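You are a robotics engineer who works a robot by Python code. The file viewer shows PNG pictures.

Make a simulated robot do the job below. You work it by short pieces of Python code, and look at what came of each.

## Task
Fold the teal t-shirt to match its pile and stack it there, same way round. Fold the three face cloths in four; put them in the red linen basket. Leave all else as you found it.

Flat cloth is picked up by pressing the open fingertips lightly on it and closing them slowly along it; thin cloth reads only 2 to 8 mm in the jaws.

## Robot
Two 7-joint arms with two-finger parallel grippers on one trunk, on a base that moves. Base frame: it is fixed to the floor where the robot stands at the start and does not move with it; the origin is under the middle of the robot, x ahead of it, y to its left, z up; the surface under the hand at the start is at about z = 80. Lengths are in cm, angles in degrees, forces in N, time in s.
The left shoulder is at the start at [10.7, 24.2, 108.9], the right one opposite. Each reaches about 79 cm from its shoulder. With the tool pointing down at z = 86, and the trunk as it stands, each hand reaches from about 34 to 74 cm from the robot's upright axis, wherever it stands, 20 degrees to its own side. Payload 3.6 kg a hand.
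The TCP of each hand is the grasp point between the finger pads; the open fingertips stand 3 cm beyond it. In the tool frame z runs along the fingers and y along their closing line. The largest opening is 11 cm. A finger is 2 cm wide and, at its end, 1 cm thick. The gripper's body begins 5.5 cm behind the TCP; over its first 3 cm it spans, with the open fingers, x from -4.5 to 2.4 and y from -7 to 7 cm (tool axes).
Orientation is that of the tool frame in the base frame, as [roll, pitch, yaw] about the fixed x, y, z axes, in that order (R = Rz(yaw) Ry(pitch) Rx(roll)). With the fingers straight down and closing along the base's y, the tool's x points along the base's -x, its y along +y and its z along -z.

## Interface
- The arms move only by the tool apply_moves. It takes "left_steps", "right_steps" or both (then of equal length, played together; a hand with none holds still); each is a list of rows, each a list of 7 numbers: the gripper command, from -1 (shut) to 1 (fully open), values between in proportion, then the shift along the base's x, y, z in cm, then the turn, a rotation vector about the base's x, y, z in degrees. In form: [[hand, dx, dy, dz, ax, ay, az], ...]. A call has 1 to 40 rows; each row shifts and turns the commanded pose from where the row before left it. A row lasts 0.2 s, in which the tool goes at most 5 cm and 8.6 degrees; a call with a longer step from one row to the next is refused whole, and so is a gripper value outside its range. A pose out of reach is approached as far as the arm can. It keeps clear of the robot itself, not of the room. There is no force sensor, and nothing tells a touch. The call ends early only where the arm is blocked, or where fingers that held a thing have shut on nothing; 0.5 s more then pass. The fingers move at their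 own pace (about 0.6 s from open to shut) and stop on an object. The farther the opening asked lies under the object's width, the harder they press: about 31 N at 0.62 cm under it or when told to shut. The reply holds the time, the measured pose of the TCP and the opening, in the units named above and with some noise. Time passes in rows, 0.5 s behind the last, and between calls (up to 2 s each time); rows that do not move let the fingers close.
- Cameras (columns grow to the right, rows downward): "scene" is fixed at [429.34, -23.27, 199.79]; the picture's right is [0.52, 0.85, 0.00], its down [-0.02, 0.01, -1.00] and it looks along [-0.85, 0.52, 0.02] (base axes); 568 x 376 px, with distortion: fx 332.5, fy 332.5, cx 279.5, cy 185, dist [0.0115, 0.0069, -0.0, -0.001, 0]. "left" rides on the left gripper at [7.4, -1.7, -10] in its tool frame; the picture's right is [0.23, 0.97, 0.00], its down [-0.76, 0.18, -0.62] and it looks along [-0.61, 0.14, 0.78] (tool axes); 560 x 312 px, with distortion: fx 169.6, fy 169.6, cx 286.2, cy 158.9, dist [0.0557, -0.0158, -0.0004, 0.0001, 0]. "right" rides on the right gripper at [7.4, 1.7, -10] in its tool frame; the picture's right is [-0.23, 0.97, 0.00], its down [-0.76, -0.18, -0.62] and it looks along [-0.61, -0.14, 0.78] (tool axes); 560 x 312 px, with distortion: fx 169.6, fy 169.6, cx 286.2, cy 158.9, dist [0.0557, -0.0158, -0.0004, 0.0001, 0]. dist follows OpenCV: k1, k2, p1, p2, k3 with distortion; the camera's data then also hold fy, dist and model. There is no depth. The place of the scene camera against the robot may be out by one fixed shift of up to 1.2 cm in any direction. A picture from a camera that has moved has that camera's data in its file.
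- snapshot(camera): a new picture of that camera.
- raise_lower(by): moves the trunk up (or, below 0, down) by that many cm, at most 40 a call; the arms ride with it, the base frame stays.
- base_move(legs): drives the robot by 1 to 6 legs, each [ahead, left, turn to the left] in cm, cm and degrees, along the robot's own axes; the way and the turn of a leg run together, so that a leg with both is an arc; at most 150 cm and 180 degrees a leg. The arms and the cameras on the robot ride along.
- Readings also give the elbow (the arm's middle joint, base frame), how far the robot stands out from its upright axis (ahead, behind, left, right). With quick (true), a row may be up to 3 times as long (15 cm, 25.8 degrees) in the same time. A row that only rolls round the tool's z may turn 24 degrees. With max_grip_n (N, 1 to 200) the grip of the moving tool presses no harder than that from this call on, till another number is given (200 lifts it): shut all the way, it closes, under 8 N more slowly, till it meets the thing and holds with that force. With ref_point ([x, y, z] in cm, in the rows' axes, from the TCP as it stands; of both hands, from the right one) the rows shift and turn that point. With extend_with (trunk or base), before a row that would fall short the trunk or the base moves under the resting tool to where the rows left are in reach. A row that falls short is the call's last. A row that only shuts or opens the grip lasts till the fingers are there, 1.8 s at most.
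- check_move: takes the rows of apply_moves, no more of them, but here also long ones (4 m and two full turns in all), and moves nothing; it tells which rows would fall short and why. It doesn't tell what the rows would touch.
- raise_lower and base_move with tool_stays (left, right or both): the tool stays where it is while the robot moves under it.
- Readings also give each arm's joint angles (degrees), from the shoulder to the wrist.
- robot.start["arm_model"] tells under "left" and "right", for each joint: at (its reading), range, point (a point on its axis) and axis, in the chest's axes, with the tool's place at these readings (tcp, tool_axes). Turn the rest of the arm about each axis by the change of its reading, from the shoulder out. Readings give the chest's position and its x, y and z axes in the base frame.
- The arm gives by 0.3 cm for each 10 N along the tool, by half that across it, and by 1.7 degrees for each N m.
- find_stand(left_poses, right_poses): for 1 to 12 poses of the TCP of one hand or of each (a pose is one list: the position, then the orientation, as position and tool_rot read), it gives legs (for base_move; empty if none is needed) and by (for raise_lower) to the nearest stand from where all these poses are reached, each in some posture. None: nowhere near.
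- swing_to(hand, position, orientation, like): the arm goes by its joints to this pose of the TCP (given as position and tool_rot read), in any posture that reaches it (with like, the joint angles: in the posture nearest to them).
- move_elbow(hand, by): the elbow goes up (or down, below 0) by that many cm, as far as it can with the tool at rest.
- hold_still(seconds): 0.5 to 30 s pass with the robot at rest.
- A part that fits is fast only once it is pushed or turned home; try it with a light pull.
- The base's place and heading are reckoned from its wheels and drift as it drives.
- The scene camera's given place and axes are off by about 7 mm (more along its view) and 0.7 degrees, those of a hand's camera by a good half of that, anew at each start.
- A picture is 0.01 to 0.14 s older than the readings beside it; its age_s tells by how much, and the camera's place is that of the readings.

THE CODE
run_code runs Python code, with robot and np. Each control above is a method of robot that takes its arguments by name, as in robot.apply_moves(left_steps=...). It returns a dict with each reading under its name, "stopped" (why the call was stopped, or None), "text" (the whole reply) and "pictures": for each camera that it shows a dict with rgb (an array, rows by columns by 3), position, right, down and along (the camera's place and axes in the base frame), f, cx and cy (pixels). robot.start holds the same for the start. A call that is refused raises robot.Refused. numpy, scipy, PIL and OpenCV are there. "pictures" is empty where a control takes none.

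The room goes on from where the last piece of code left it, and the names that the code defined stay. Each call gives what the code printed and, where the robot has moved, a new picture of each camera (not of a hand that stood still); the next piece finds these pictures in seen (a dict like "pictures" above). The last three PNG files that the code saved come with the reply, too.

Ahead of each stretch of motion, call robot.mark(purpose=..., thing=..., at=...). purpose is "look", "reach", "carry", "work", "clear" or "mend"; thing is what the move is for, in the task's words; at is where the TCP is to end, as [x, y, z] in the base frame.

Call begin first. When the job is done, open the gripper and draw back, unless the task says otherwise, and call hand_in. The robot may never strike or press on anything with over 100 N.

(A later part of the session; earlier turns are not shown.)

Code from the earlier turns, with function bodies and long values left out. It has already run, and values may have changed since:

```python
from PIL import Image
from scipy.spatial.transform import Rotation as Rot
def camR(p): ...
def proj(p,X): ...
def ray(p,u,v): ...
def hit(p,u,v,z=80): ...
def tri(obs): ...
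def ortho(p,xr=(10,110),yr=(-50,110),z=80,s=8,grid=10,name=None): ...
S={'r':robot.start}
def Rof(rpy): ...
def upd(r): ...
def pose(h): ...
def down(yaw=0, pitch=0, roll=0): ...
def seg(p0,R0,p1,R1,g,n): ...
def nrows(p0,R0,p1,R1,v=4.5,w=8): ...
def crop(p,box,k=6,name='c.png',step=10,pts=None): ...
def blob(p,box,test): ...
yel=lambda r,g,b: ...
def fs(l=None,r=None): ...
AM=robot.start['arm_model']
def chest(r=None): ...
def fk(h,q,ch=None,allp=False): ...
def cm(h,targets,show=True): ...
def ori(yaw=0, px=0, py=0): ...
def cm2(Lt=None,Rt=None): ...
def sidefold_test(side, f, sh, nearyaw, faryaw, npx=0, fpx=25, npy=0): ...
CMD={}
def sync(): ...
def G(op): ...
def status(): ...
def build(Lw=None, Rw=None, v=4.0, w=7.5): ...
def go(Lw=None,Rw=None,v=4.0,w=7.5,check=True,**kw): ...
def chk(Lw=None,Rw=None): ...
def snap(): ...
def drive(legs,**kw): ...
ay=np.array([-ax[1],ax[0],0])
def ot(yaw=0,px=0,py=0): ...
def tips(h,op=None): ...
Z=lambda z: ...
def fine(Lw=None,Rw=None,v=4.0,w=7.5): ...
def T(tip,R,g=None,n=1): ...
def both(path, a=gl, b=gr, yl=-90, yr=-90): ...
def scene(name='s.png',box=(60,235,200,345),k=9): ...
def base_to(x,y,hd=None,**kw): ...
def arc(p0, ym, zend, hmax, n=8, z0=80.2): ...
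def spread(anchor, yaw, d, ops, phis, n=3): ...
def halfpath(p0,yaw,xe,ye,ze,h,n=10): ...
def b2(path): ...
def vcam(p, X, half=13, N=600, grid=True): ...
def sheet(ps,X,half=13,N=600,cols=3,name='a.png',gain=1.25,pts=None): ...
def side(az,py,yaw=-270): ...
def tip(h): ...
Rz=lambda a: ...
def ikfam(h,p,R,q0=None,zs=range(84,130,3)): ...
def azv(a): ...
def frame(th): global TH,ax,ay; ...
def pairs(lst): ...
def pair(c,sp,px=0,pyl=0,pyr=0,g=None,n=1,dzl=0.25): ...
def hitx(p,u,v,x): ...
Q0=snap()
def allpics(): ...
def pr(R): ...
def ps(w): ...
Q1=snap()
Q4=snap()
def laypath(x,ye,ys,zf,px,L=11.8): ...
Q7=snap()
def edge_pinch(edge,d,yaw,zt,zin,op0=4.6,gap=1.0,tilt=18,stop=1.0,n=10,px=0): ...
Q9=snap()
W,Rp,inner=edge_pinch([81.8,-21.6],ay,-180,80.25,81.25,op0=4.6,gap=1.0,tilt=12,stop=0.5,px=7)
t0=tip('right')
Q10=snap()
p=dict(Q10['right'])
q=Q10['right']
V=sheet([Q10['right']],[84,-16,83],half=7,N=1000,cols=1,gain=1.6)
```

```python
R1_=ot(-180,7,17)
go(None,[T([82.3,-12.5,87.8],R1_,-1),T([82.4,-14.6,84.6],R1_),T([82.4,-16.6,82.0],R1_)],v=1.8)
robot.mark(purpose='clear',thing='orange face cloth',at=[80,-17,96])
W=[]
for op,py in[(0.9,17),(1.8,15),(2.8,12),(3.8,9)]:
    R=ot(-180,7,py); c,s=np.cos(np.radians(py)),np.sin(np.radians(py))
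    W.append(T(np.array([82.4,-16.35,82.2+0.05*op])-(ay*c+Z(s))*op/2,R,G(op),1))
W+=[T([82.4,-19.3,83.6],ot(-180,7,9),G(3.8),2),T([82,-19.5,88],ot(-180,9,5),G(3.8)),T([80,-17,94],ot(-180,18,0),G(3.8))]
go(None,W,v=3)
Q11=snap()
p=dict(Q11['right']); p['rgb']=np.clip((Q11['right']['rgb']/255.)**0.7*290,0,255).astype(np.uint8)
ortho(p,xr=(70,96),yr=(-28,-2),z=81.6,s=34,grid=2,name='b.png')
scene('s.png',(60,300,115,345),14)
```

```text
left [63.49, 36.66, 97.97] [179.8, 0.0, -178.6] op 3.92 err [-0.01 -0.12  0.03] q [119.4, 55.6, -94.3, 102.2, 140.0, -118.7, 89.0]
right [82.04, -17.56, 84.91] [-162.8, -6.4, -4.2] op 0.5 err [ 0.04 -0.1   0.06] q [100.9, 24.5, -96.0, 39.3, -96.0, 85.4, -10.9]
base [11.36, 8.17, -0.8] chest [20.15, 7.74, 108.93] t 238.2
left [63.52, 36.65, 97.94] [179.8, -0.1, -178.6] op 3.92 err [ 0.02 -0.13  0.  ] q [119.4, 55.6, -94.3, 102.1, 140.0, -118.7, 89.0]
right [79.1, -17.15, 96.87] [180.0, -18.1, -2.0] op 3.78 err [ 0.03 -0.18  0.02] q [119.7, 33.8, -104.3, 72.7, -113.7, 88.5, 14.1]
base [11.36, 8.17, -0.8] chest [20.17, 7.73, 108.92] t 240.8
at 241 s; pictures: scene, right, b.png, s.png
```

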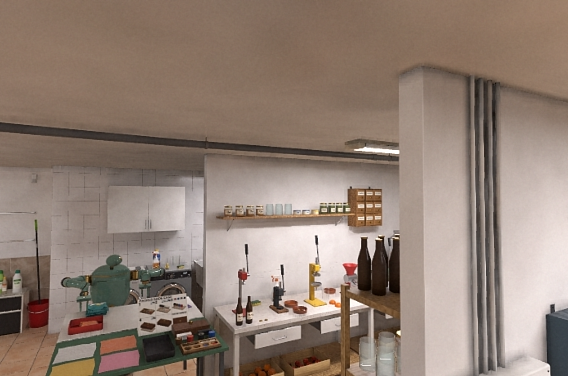

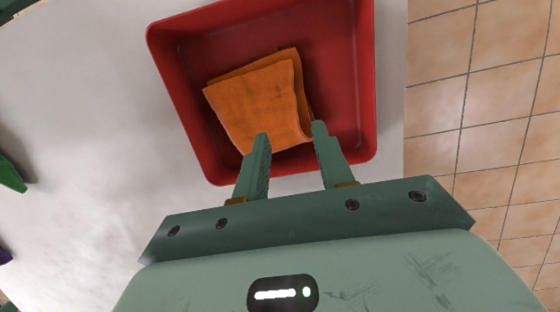

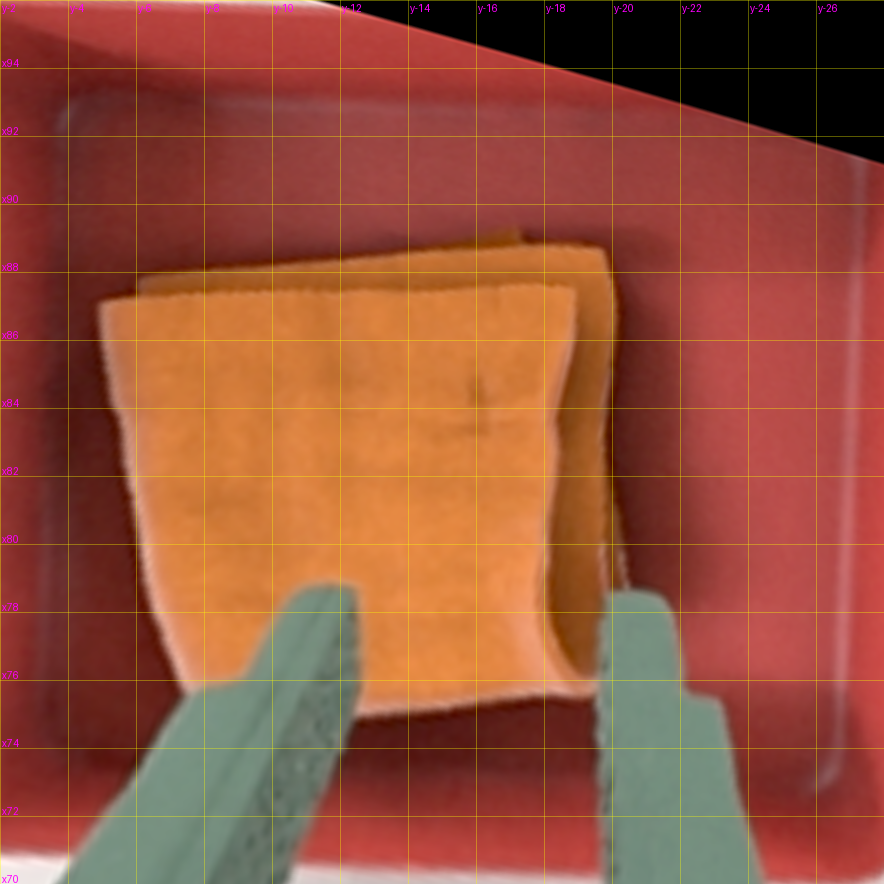

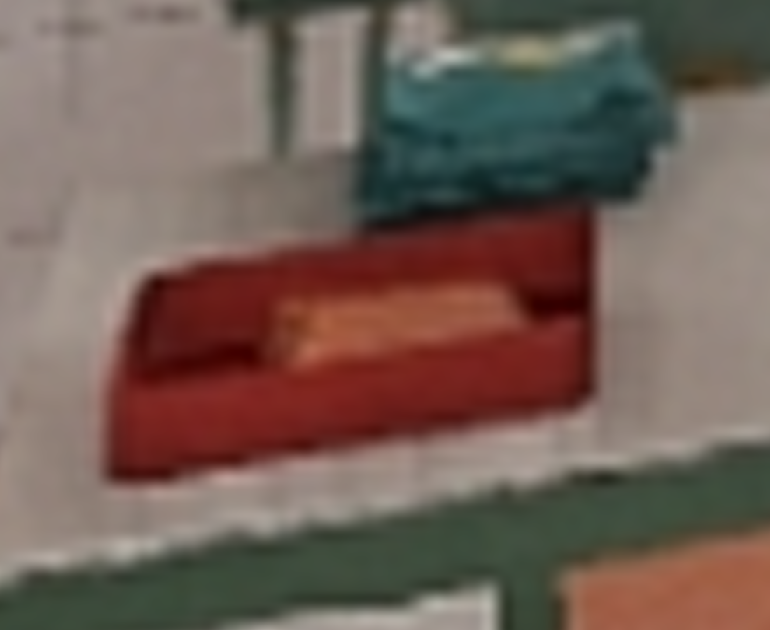

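```python
robot.mark(purpose='reach',thing='purple face cloth',at=[63,65,85])
base_to(7.0,38,-2)
Q12=snap()
V=sheet([Q12['left'],Q0['left'],Q1['left'],Q4['left'],Q0['right'],Q12['right']],[66,66,82.5],half=6.5,gain=1.6)
```

```text
left [59.63, 65.81, 97.95] [179.8, 0.0, -179.4] op 3.92 err [0. 0. 0.] q [119.4, 55.6, -94.3, 102.2, 140.0, -118.7, 89.0]
right [74.44, 11.79, 96.89] [-179.9, -18.0, -2.8] op 3.78 err [0. 0. 0.] q [119.7, 33.7, -104.3, 72.5, -113.6, 88.6, 14.0]
base [7.22, 37.67, -1.7] chest [15.86, 37.52, 108.93] t 243.3
at 243 s; pictures: scene, right, left, a.png
```

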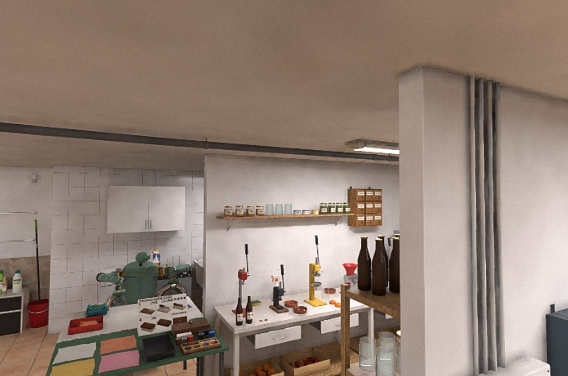

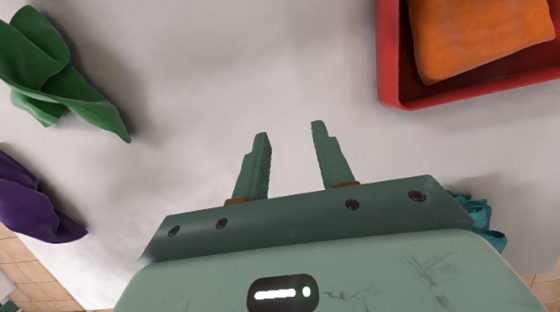

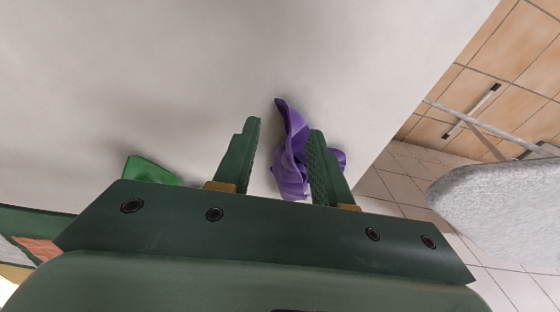

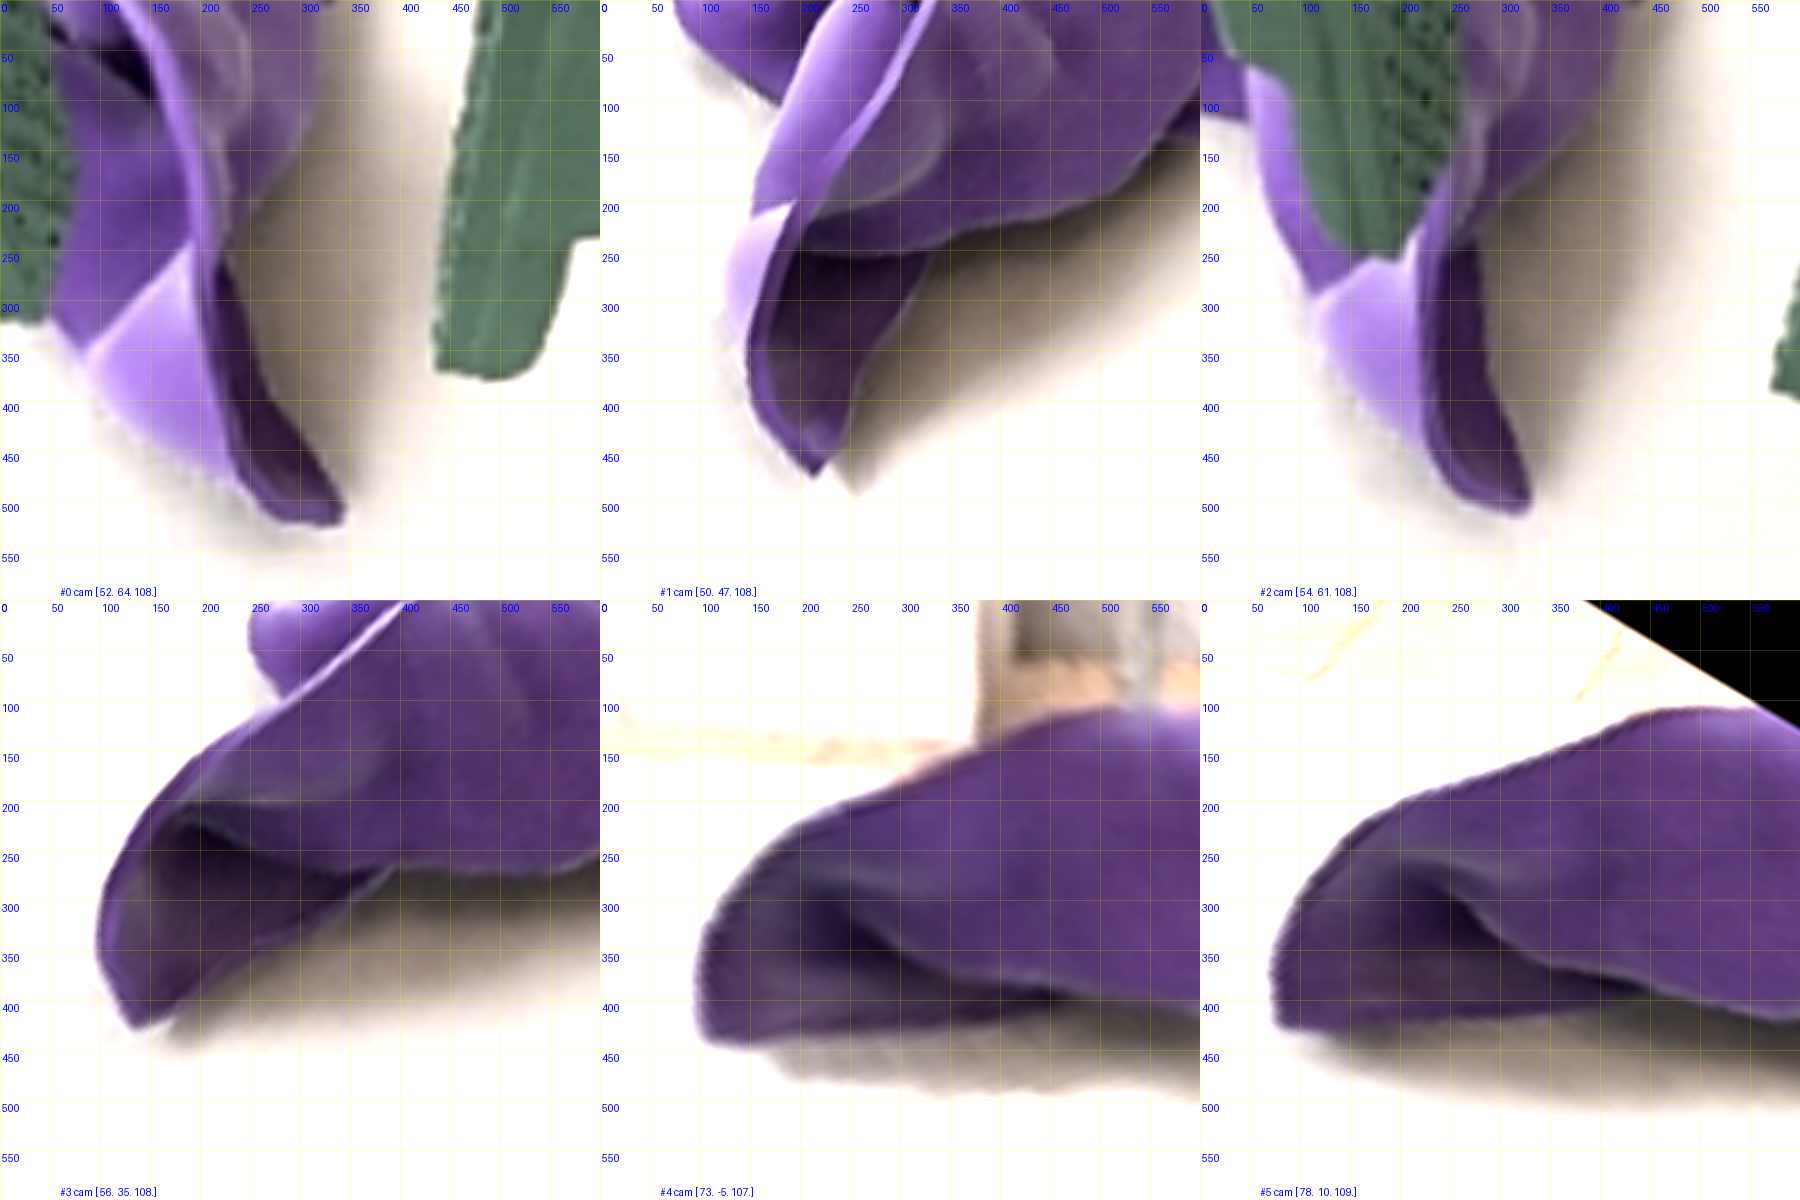

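```python
A_=tri([(V[0],343,522),(V[1],215,476),(V[2],328,510),(V[3],135,428),(V[4],102,443),(V[5],75,425)]);print('tip',A_)
print('tip left only',tri([(V[0],343,522),(V[1],215,476),(V[2],328,510),(V[3],135,428)]))
print('apex',tri([(V[0],205,245),(V[1],200,215),(V[3],175,205),(V[4],190,265),(V[5],185,255)]))
def curve(va,pa,vb,pb):
    # for each point in view a, best match on polyline in view b
    pb=np.array(pb,float); t=np.linspace(0,len(pb)-1,300); cb=np.c_[np.interp(t,range(len(pb)),pb[:,0]),np.interp(t,range(len(pb)),pb[:,1])]
    out=[]
    for a in pa:
        best=min((tri([(va,*a),(vb,*b)]) for b in cb),key=lambda r:sum(r[1])); out.append(best[0]); print(a,best[0].round(1),best[1])
    return out
print('rising edge'); E1=curve(V[0],[(300,522),(265,510),(235,460),(215,380),(203,300),(197,220),(180,120)],V[3],[(135,428),(110,385),(100,340),(110,280),(140,215),(190,155),(280,100),(400,0)])
print('bottom edge'); E2=curve(V[0],[(330,480),(295,420),(265,370),(240,300)],V[3],[(135,428),(175,405),(250,345),(310,315),(390,265)])
print('back bulge',hit(V[0],85,355,80.5),hit(V[0],150,430,80.5))
```

```text
tip (array([62.  , 64.32, 80.36]), [0.2, 0.6, 0.51, 0.73, 0.64, 0.76])
tip left only (array([61.89, 64.18, 81.4 ]), [0.45, 0.2, 0.33, 0.07])
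apex (array([64.18, 67.45, 83.91]), [1.85, 0.9, 0.67, 1.32, 1.49])
rising edge
(300, 522) [61.9 65.4 80.3] [0.14, 0.14]
(265, 510) [62.2 66.3 79.6] [0.02, 0.02]
(235, 460) [61.9 66.7 83. ] [0.0, 0.0]
(215, 380) [62.9 67.2 84.7] [0.0, 0.0]
(203, 300) [64.1 67.6 85.6] [0.0, 0.0]
(197, 220) [65.5 67.9 86.1] [0.01, 0.01]
(180, 120) [67.4 68.6 86.7] [0.01, 0.01]
bottom edge
(330, 480) [62.5 64.9 81.1] [0.0, 0.0]
(295, 420) [63.8 65.8 81. ] [0.0, 0.0]
(265, 370) [65.  66.6 80.9] [0.0, 0.0]
(240, 300) [66.7 67.5 80.8] [0.0, 0.0]
back bulge [64.98 70.82 80.5 ] [63.36 68.99 80.5 ]
at 243 s; pictures: none, as the robot has not moved
```

```python
Rg=Rot.from_euler('z',52,degrees=True)*ori(0,45,0)
f=Rg.apply([0,0,1]); print(f,Rg.apply([0,1,0]),Rg.apply([1,0,0]))
Pg=np.array([62.9,67.7,81.0])
Lw=[T(Pg-f*11+Z(3),Rot.from_euler('z',28,degrees=True)*ori(0,24,0),G(3.4)),T(Pg-f*6,Rg,G(3.2))]
Rw=[T([64,22,97],Rot.from_euler('z',-45,degrees=True)*ori(-180,0,25),G(3.4)),T([54,30,97],side(59,55),G(3))]
print(Rw[0][1].apply([0,0,1]),Rw[0][1].apply([1,0,0]),Rw[1][1].apply([0,0,1]),Rw[1][1].apply([1,0,0]),CMD['right'][1].apply([1,0,0]))
print(fine(Lw,Rw))
print(fine(Lw+[T(Pg,Rg)],None))
print(S['r']['right_elbow'],S['r']['left_elbow'])
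```

```text
[ 0.44  0.56 -0.71] [-0.79  0.62  0.  ] [-0.44 -0.56 -0.71]
[ 0.3   0.3  -0.91] [ 0.71 -0.71  0.  ] [ 0.42  0.7  -0.57] [-0.3  -0.49 -0.82] [ 0.95 -0.05  0.31]
left hand would fall short: row 19 (row 19: joint 3, 7 at its end (1 is at the shoulder); short by 0.5 cm and 2.0 degrees; another posture of the arm reaches the last pose; with extend_with the robot looks for a place from which the rows are in reach)
left hand would fall short: row 10 (row 10: joint 3, 7 at its end (1 is at the shoulder); short by 0.8 cm and 4.0 degrees; another posture of the arm reaches the last pose; with extend_with the robot looks for a place from which the rows are in reach)
[43.4, -2.4, 115.0] [38.39, 85.2, 113.4]
at 243 s; pictures: scene
```

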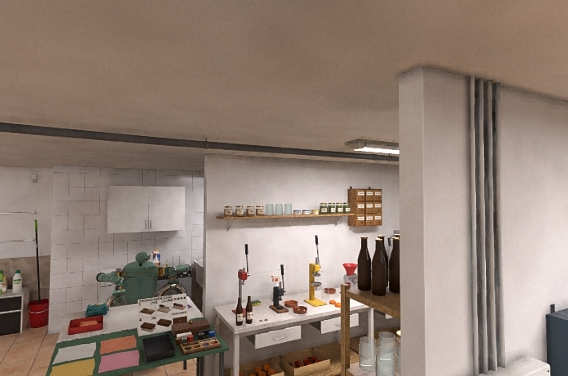

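```python
print(AM['left']['range'])
for az in(20,30,38,45):
  for px in(35,45):
    R=Rot.from_euler('z',az,degrees=True)*ori(0,px,0); f=R.apply([0,0,1])
    L_=[T(Pg-f*11+Z(3),Rot.from_euler('z',az/2,degrees=True)*ori(0,px/2,0),G(3.4)),T(Pg-f*6,R,G(3.2)),T(Pg,R)]
    print(az,px,fine(L_,None)[:140])
R=Rot.from_euler('z',35,degrees=True)*ori(0,42,0)
for e,q in ikfam('left',T(Pg,R)[0],R): print(e,q)
```

```text
[[-66.0, 170.0], [-23.0, 147.0], [-147.0, 147.0], [2.0, 144.0], [-164.0, 164.0], [-164.0, 164.0], [-172.0, 172.0]]
20 35 every row is in reach
20 45 every row is in reach
30 35 every row is in reach
30 45 every row is in reach
38 35 every row is in reach
38 45 every row is in reach
45 35 every row is in reach
45 45 left hand would fall short: row 10 (row 10: joint 7 at its end (1 is at the shoulder); short by 0.6 cm and 2.0 degrees; another posture of t
[31.5 76.2 84. ] [  36.   31.  -26.  122.   52. -137.  113.]
[32.8 79.4 87. ] [  42.   39.  -35.  122.   59. -136.  123.]
[34.  81.6 90. ] [  48.   44.  -44.  122.   63. -133.  129.]
[35.1 83.2 93. ] [  56.   49.  -55.  122.   66. -129.  134.]
[36.2 84.2 96. ] [  65.   52.  -66.  122.   68. -125.  138.]
[37.3 84.8 99. ] [  75.   54.  -78.  122.   69. -120.  141.]
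[ 38.3  84.9 102. ] [  86.   55.  -90.  122.   70. -115.  144.]
[ 39.3  84.7 105. ] [  97.   54. -103.  122.   71. -110.  147.]
[ 40.3  84.  108. ] [ 106.   52. -115.  122.   71. -104.  150.]
[ 41.2  82.9 111. ] [ 115.   49. -126.  122.   71.  -98.  152.]
[ 42.1  81.3 114. ] [ 123.   44. -136.  122.   71.  -92.  155.]
[ 43.  79. 117.] [ 129.   38. -145.  122.   70.  -84.  158.]
at 243 s; pictures: scene
```

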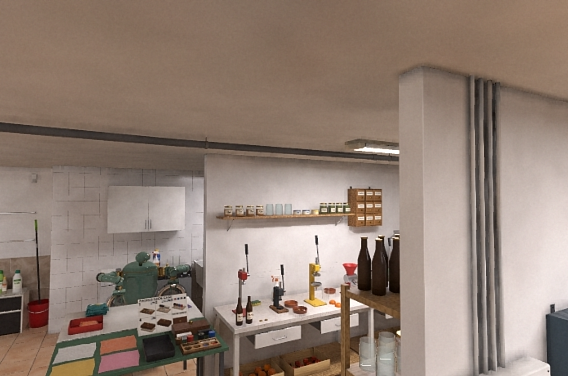

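```python
Rg=Rot.from_euler('z',38,degrees=True)*ori(0,43,0); f=Rg.apply([0,0,1])
Lw=[T(Pg-f*11+Z(3),Rot.from_euler('z',19,degrees=True)*ori(0,22,0),G(3.4)),T(Pg-f*5.5,Rg,G(3.2))]
print(fine(Lw,Rw))
robot.mark(purpose='reach',thing='corner of the purple face cloth',at=[float(a) for a in T(Pg,Rg)[0]])
go(Lw,Rw)
print(S['r']['right_elbow'],S['r']['left_elbow'])
Q13=snap()
V=sheet([Q13['left'],Q13['right'],Q12['left']],[63,66.5,82.5],half=5,gain=1.6,pts=tips('left'))
I=Image.new('RGB',(1120,1248));
I.paste(Image.fromarray(Q13['left']['rgb']).resize((1120,624),Image.BICUBIC),(0,0)); I.paste(Image.fromarray(Q13['right']['rgb']).resize((1120,624),Image.BICUBIC),(0,624)); I.save('c.png')
```

```text
every row is in reach
left [58.27, 64.05, 87.29] [179.9, 42.8, -142.1] op 3.31 err [-0.06 -0.08  0.07] q [109.2, 49.8, -111.0, 129.2, 85.9, -120.4, 163.3]
right [52.77, 27.89, 98.71] [179.8, 54.8, -121.3] op 2.88 err [ 0.04 -0.   -0.01] q [64.0, 46.9, -40.8, 136.5, -133.4, 79.3, 171.9]
base [7.22, 37.67, -1.7] chest [15.82, 37.48, 108.99] t 247.8
[35.08, -8.69, 95.51] [41.19, 83.01, 109.31]
at 248 s; pictures: scene, right, left, a.png, c.png
```

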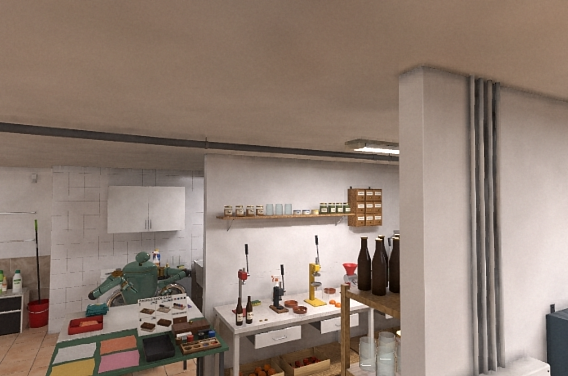

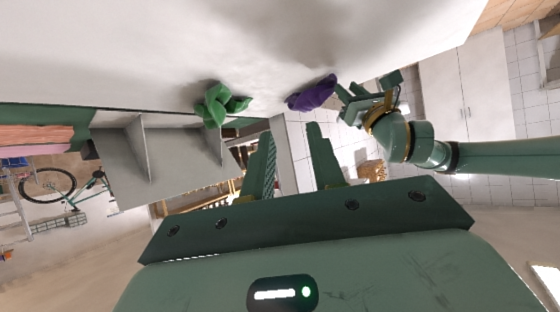

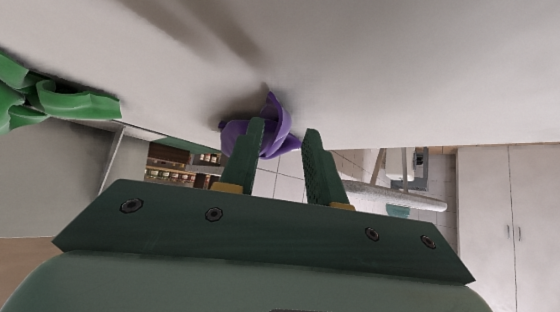

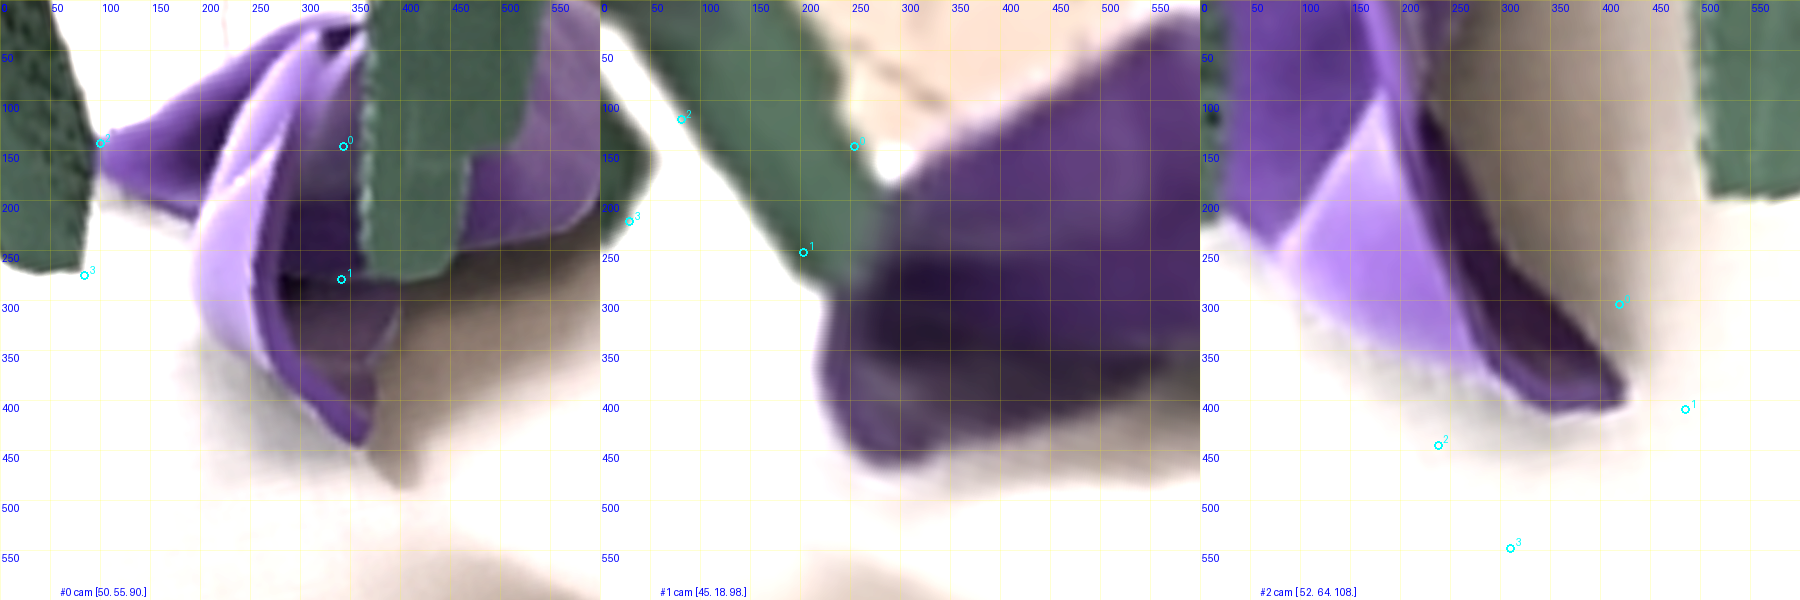

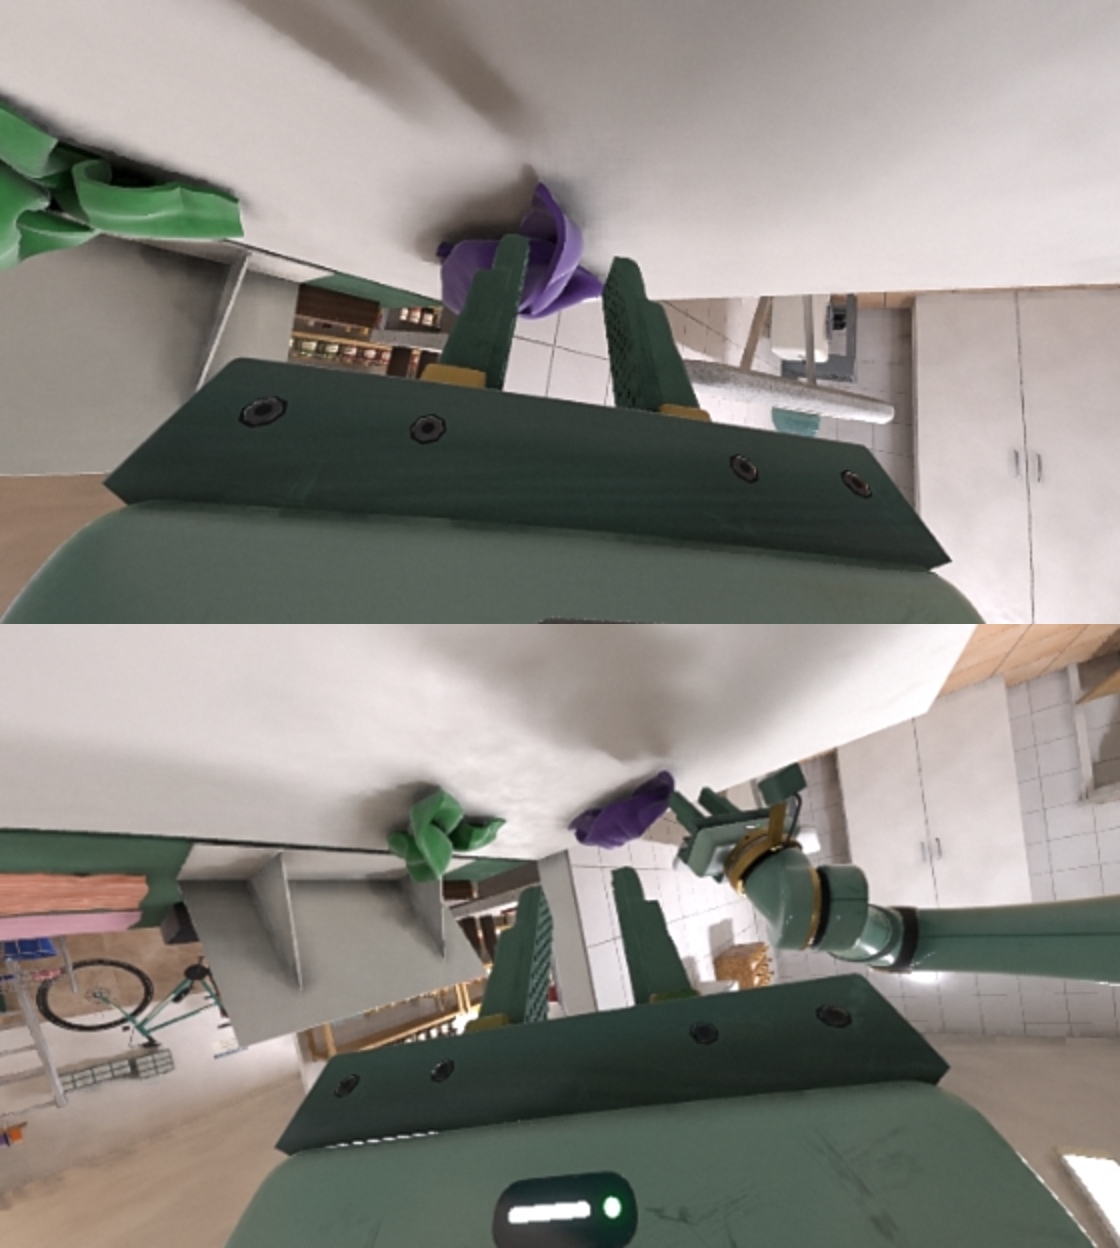

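```python
print('tip',tri([(V[0],360,447),(V[2],425,403)]))
E1=curve(V[0],[(335,432),(300,402),(270,365),(255,320),(255,270),(262,220),(275,170)],V[2],[(425,403),(380,410),(340,408),(305,375),(275,310),(240,230),(205,140),(185,60),(170,0)])
E2=curve(V[0],[(372,420),(375,385),(385,345),(400,310)],V[2],[(425,403),(420,380),(370,325),(310,265),(270,195),(225,110)])
c=Rg.apply([0,1,0]); xt=Rg.apply([1,0,0])
for e in E1+E2: d=e-Pg; print('tool x %.2f y %.2f z %.2f'%(d@xt,d@c,d@f))
```

```text
tip (array([61.74, 64.41, 80.98]), [0.13, 0.13])
(335, 432) [61.5 64.6 81.3] [0.0, 0.0]
(300, 402) [61.3 65.1 81.7] [0.0, 0.0]
(270, 365) [61.1 65.5 82.3] [0.0, 0.0]
(255, 320) [60.8 65.5 83.1] [0.0, 0.0]
(255, 270) [60.5 65.2 84.1] [0.0, 0.0]
(262, 220) [60.2 64.8 85. ] [0.0, 0.0]
(275, 170) [63.2 67.2 84.6] [0.0, 0.0]
(372, 420) [65.6 66.9 79. ] [0.0, 0.0]
(375, 385) [66.2 67.2 79.5] [0.0, 0.0]
(385, 345) [67.3 67.8 79.8] [0.0, 0.0]
(400, 310) [68.  68.1 80.3] [0.11, 0.11]
tool x 1.99 y -1.62 z -2.30
tool x 1.60 y -1.09 z -2.51
tool x 1.13 y -0.63 z -2.83
tool x 0.72 y -0.43 z -3.56
tool x 0.42 y -0.48 z -4.61
tool x 0.15 y -0.62 z -5.56
tool x -2.35 y -0.58 z -2.70
tool x 0.15 y -2.34 z 2.56
tool x -0.61 y -2.40 z 2.64
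tool x -1.75 y -2.64 z 3.28
tool x -2.60 y -2.86 z 3.45
at 248 s; pictures: none, as the robot has not moved
```

```python
P1_=Pg-0.55*f+0.4*xt
W=[T(P1_-2.2*f-0.3*xt,Rg,G(3.2),2),T(P1_,Rg,G(3.2),2)]
for k in range(1,7): W.append(T(P1_-c*0.6*k/6,Rg,G(3.2*(1-k/6)),1))
W.append(T(P1_-c*0.6,Rg,-1,1))
go(W,None,v=3)
Q14=snap()
V=sheet([Q14['left'],Q14['right']],P1_,half=6,gain=1.6,N=800,cols=2)
```

```text
left [61.09, 65.54, 83.39] [180.0, 42.9, -142.0] op 0.29 err [-0.04 -0.02  0.07] q [102.7, 50.0, -110.6, 121.2, 74.9, -111.7, 155.2]
right [52.75, 27.91, 98.73] [179.9, 54.8, -121.1] op 2.88 err [0.02 0.02 0.01] q [64.1, 46.9, -40.8, 136.5, -133.3, 79.3, 171.8]
base [7.22, 37.67, -1.7] chest [15.81, 37.48, 108.99] t 251.6
at 252 s; pictures: scene, left, a.png
```

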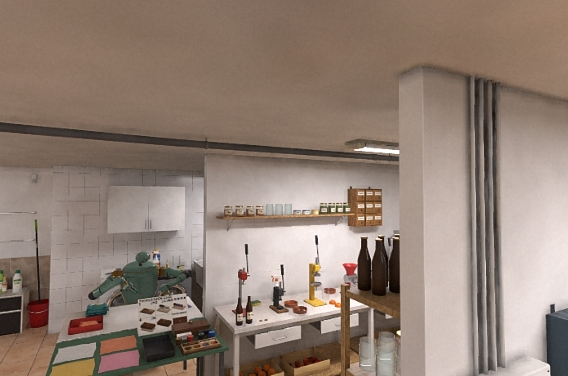

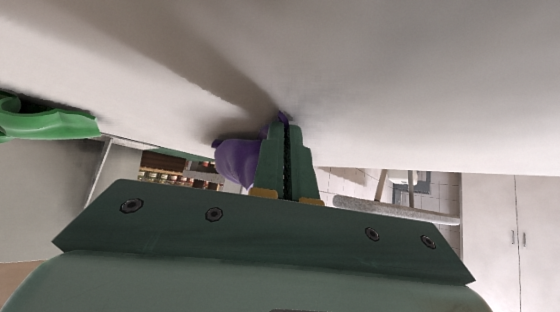

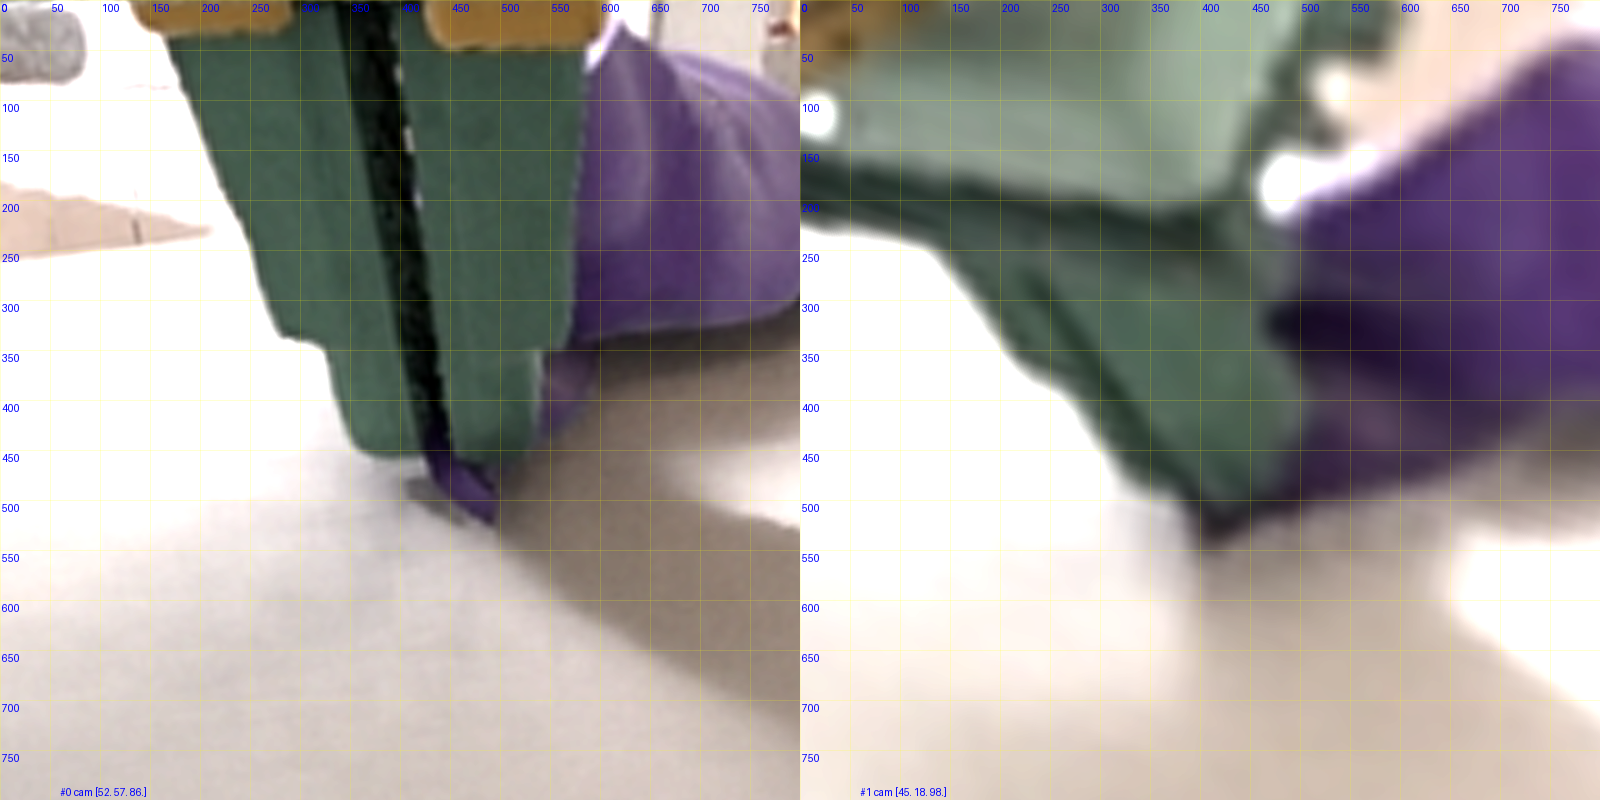

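```python
frame(-0.5)
t0=tip('left')
Lw=[T(t0+np.array([0.5,0,5]),Rot.from_euler('z',30,degrees=True)*ori(0,34,0),-1),T([65,66,98],ot(-10,14,0)),T([65,60,111],ot(-55,18,-12)),T([63,53,122.5],ot(-90,27,-25))]
print(fine(Lw,None))
robot.mark(purpose='work',thing='purple face cloth: hang it by a corner to spread it',at=[float(a) for a in Lw[-1][0]])
go(Lw,None,v=3.5)
Q15=snap()
V=sheet([Q15['right'],Q15['left']],[63,52,103],half=22,gain=1.6,N=900,cols=2)
scene('s.png',(110,235,190,320),10)
```

```text
every row is in reach
left [61.57, 54.11, 125.02] [152.9, 25.0, 89.7] op 0.25 err [-0.08 -0.03  0.1 ] q [131.6, 40.7, -66.5, 88.7, 141.3, -117.4, 13.2]
right [52.77, 27.91, 98.71] [179.9, 54.8, -121.1] op 2.88 err [ 0.04  0.02 -0.01] q [64.2, 46.9, -40.8, 136.5, -133.3, 79.4, 171.9]
base [7.22, 37.67, -1.7] chest [15.86, 37.48, 108.92] t 256.0
at 257 s; pictures: scene, left, a.png, s.png
```

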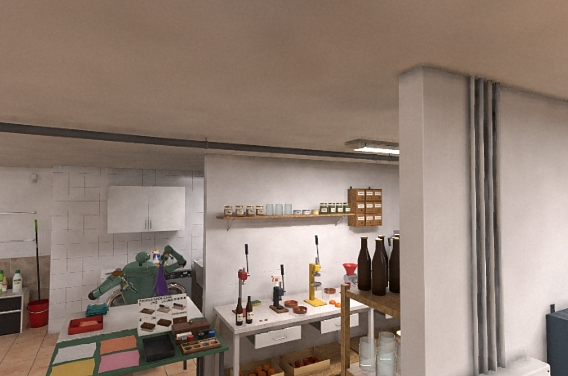

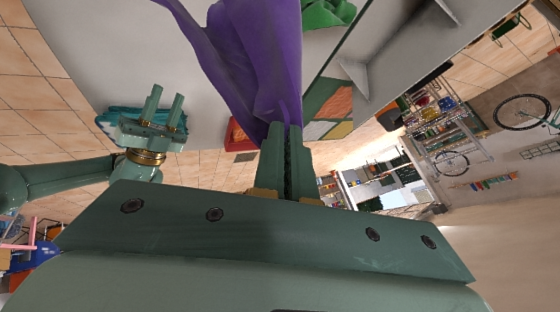

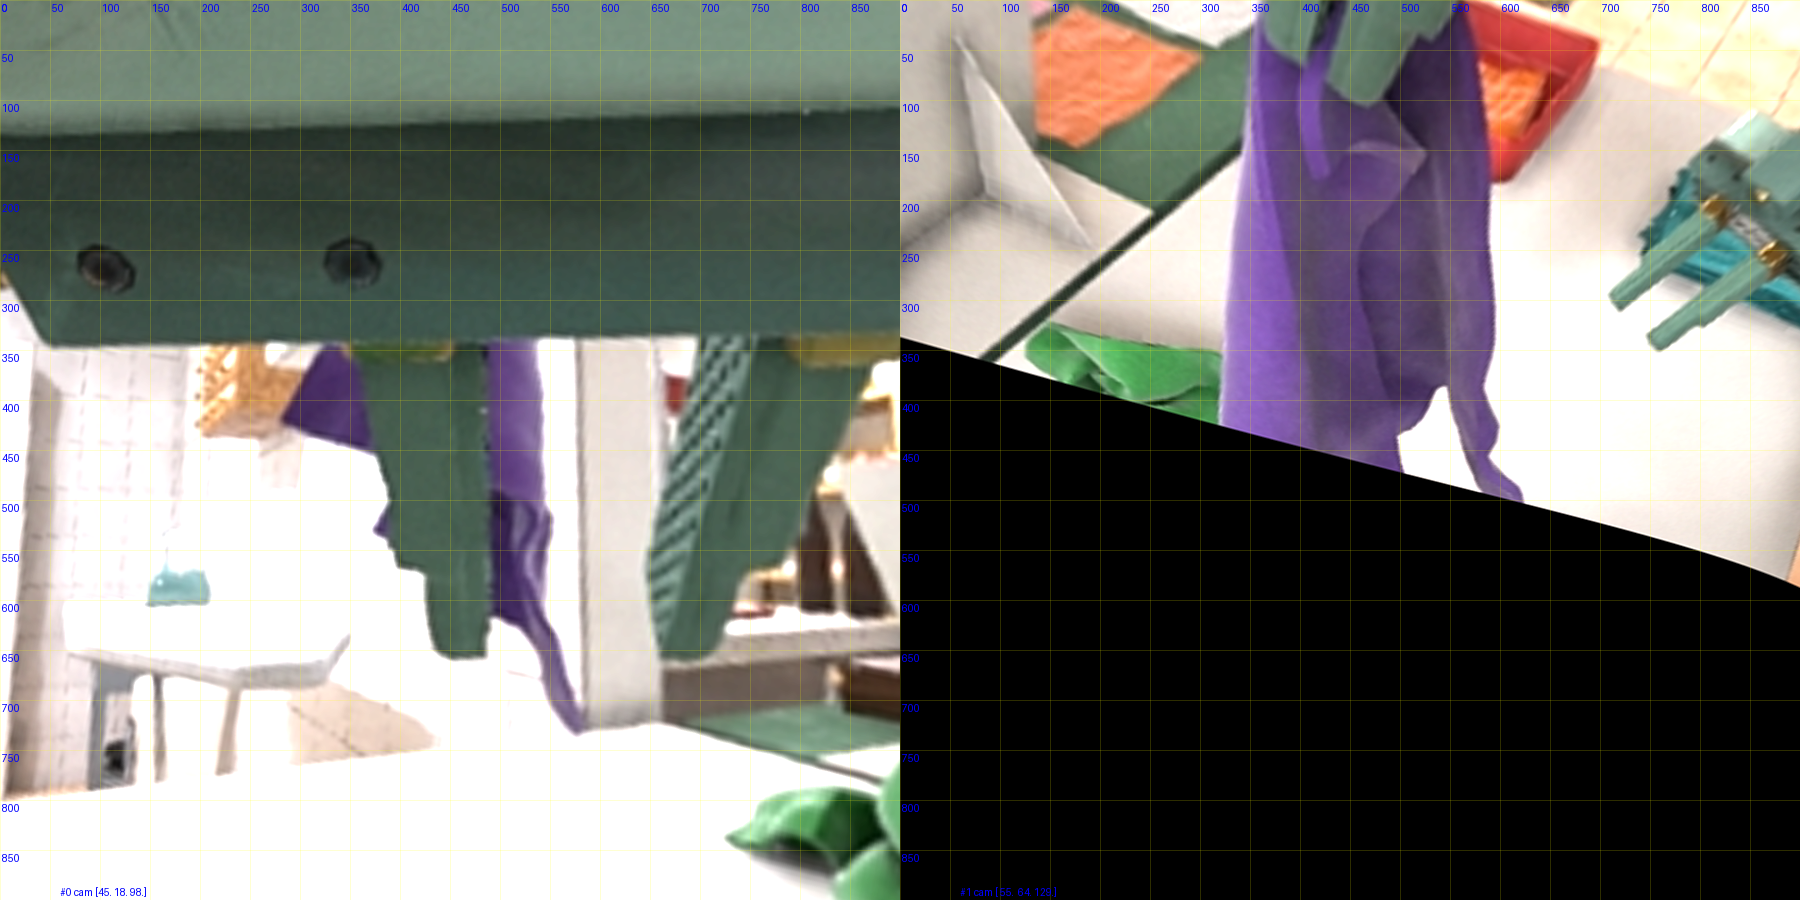

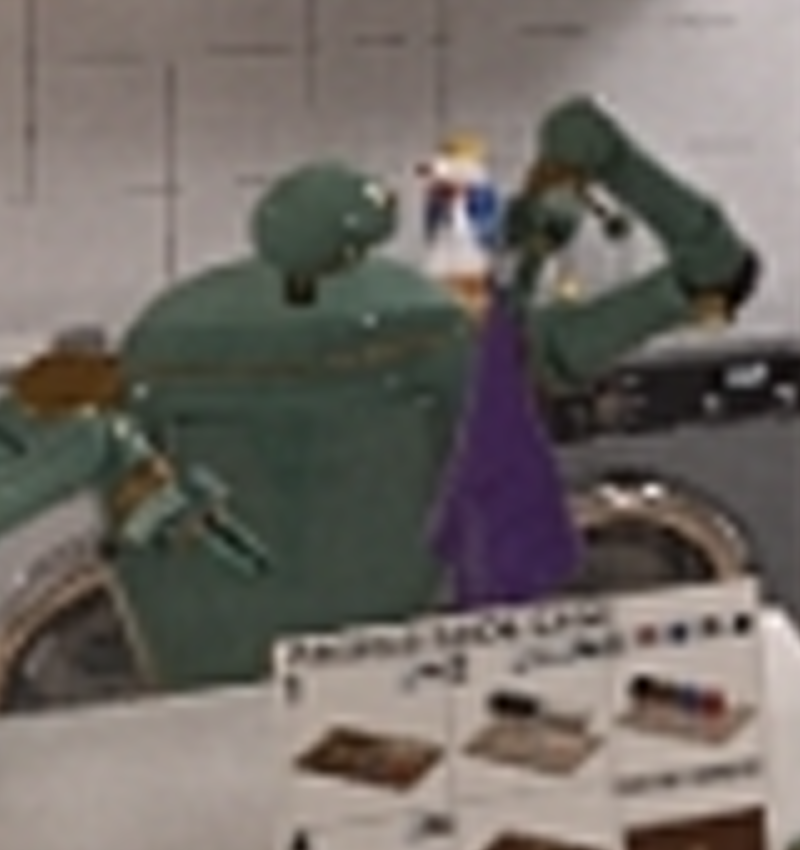

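```python
sc=robot.snapshot(camera='scene')['pictures']['scene']
print('left tip in scene',proj(sc,tip('left')),'seen',110+505/10,235+295/10,' right tip',proj(sc,tip('right')),110+265/10,235+567/10)
du=np.array(proj(sc,tip('left')))-np.array([160.5,264.5])
X,e=tri([(V[0],283,422),(sc,110+43.0+du[0],235+54.5+du[1])]); print(X,e,np.linalg.norm(X-tip('left')))
o=np.array(V[0]['position']); d=ray(V[0],283,422)
pts=[o+d*t for t in(24,26,28,30,32,34,36)]
for P_ in pts: print(P_.round(1),round(np.linalg.norm(P_-tip('left')),1),np.round(proj(Q15['left'],P_)))
p=dict(Q15['left']); p['rgb']=np.clip(p['rgb']*1.5,0,255).astype(np.uint8)
crop(p,(110,-30,340,150),k=5,name='c.png',step=20,pts=pts)
p=dict(Q15['right']); p['rgb']=np.clip(p['rgb']*1.5,0,255).astype(np.uint8)
crop(p,(270,90,400,210),k=8,name='b.png',step=20)
```

```text
left tip in scene (array(158.52), array(266.57)) seen 160.5 264.5  right tip (array(133.), array(292.47)) 136.5 291.7
[54.23 47.03 99.23] [3.89, 3.89] 25.57951756001048
[ 51.4  40.9 102. ] 26.5 [144.  63.]
[ 52.   42.8 102.3] 25.2 [145.  53.]
[ 52.5  44.7 102.6] 24.0 [147.  42.]
[ 53.1  46.6 102.9] 22.9 [148.  30.]
[ 53.6  48.5 103.2] 21.9 [150.  15.]
[ 54.2  50.4 103.5] 21.1 [152.  -1.]
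[ 54.7  52.3 103.8] 20.4 [154. -20.]
at 259 s; pictures: c.png, b.png
```

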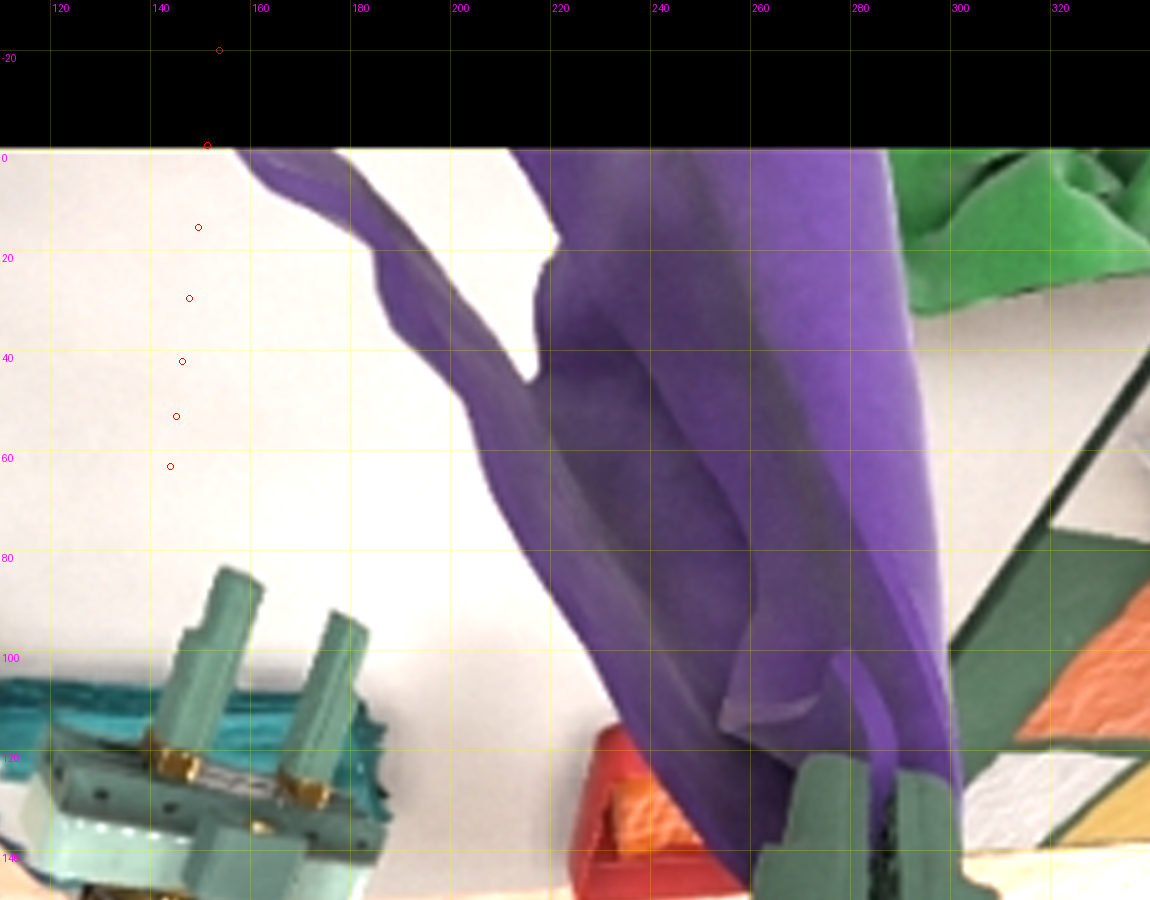

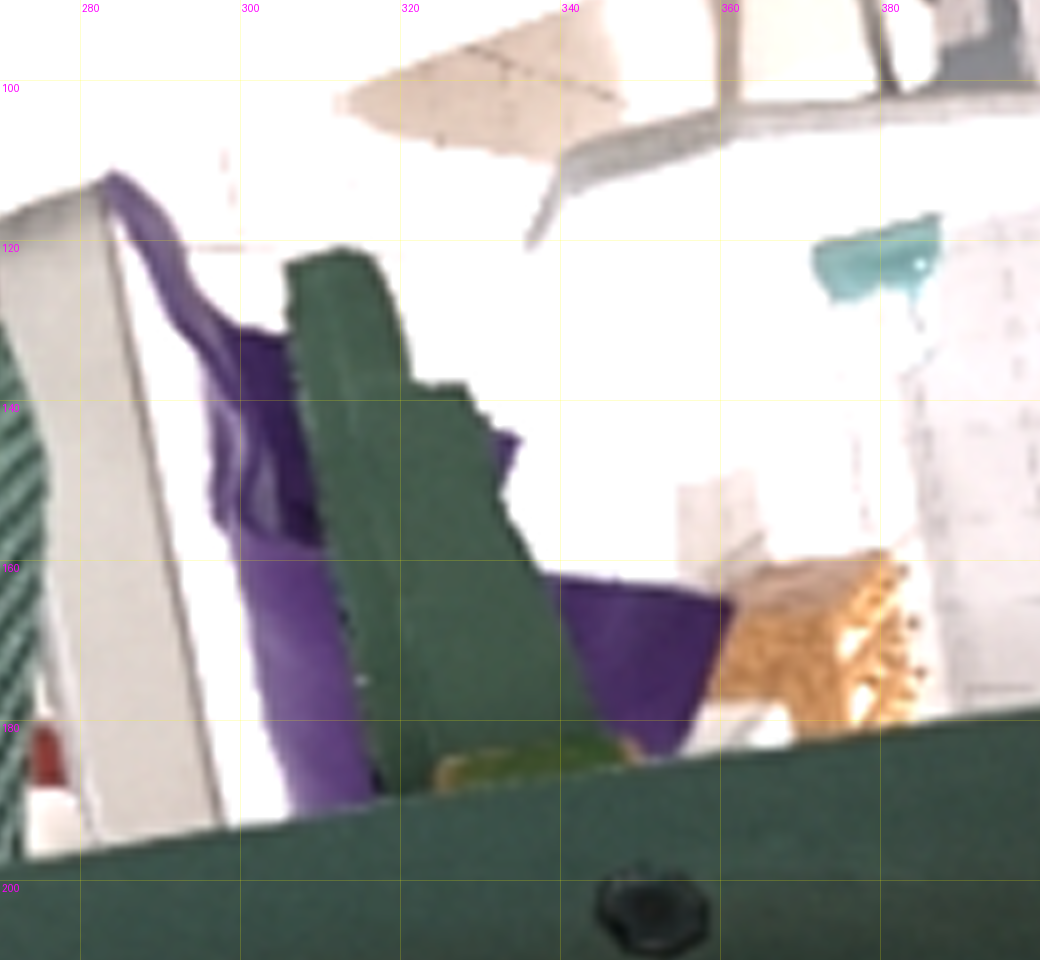

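```python
C_=np.array([54.3,50.7,103.5]); tl=tip('left')
for az in(45,52,60):
    dth=(az+180)-188
    Cn=tl+Rot.from_euler('z',dth,degrees=True).apply(C_-tl)
    for py in(55,62,68):
        R=side(az,py); fam=ikfam('right',T(Cn+R.apply([0,0,3])+Z(1.5),R)[0],R,zs=range(90,125,2))
        fam0=ikfam('right',T(Cn+R.apply([0,0,-5])+Z(1.5),R)[0],R,zs=range(90,125,2))
        print(az,py,Cn.round(1),fam[-1] if fam else None,fam0[-1][0] if fam0 else None)
```

```text
45 55 [ 57.4  45.9 103.5] None None
45 62 [ 57.4  45.9 103.5] None None
45 68 [ 57.4  45.9 103.5] None None
52 55 [ 58.3  45.3 103.5] None None
52 62 [ 58.3  45.3 103.5] None None
52 68 [ 58.3  45.3 103.5] (array([ 43.1,   5.4, 124. ]), array([ 137.,   18., -117.,  119.,   31.,  -37.,  115.])) None
60 55 [ 59.5  44.7 103.5] (array([46.3,  9.1, 98. ]), array([  81.,   10.,  -49.,  109., -152.,   93.,  170.])) [ 46.2   5.2 100. ]
60 62 [ 59.5  44.7 103.5] (array([ 42.8,   4.4, 124. ]), array([ 138.,   20., -117.,  112.,   52.,  -19.,   82.])) [ 39.   -2.8 124. ]
60 68 [ 59.5  44.7 103.5] (array([ 42.8,   4.3, 124. ]), array([ 138.,   20., -120.,  114.,   18.,  -20.,  115.])) [ 38.7  -3.2 124. ]
at 259 s; pictures: none, as the robot has not moved
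```

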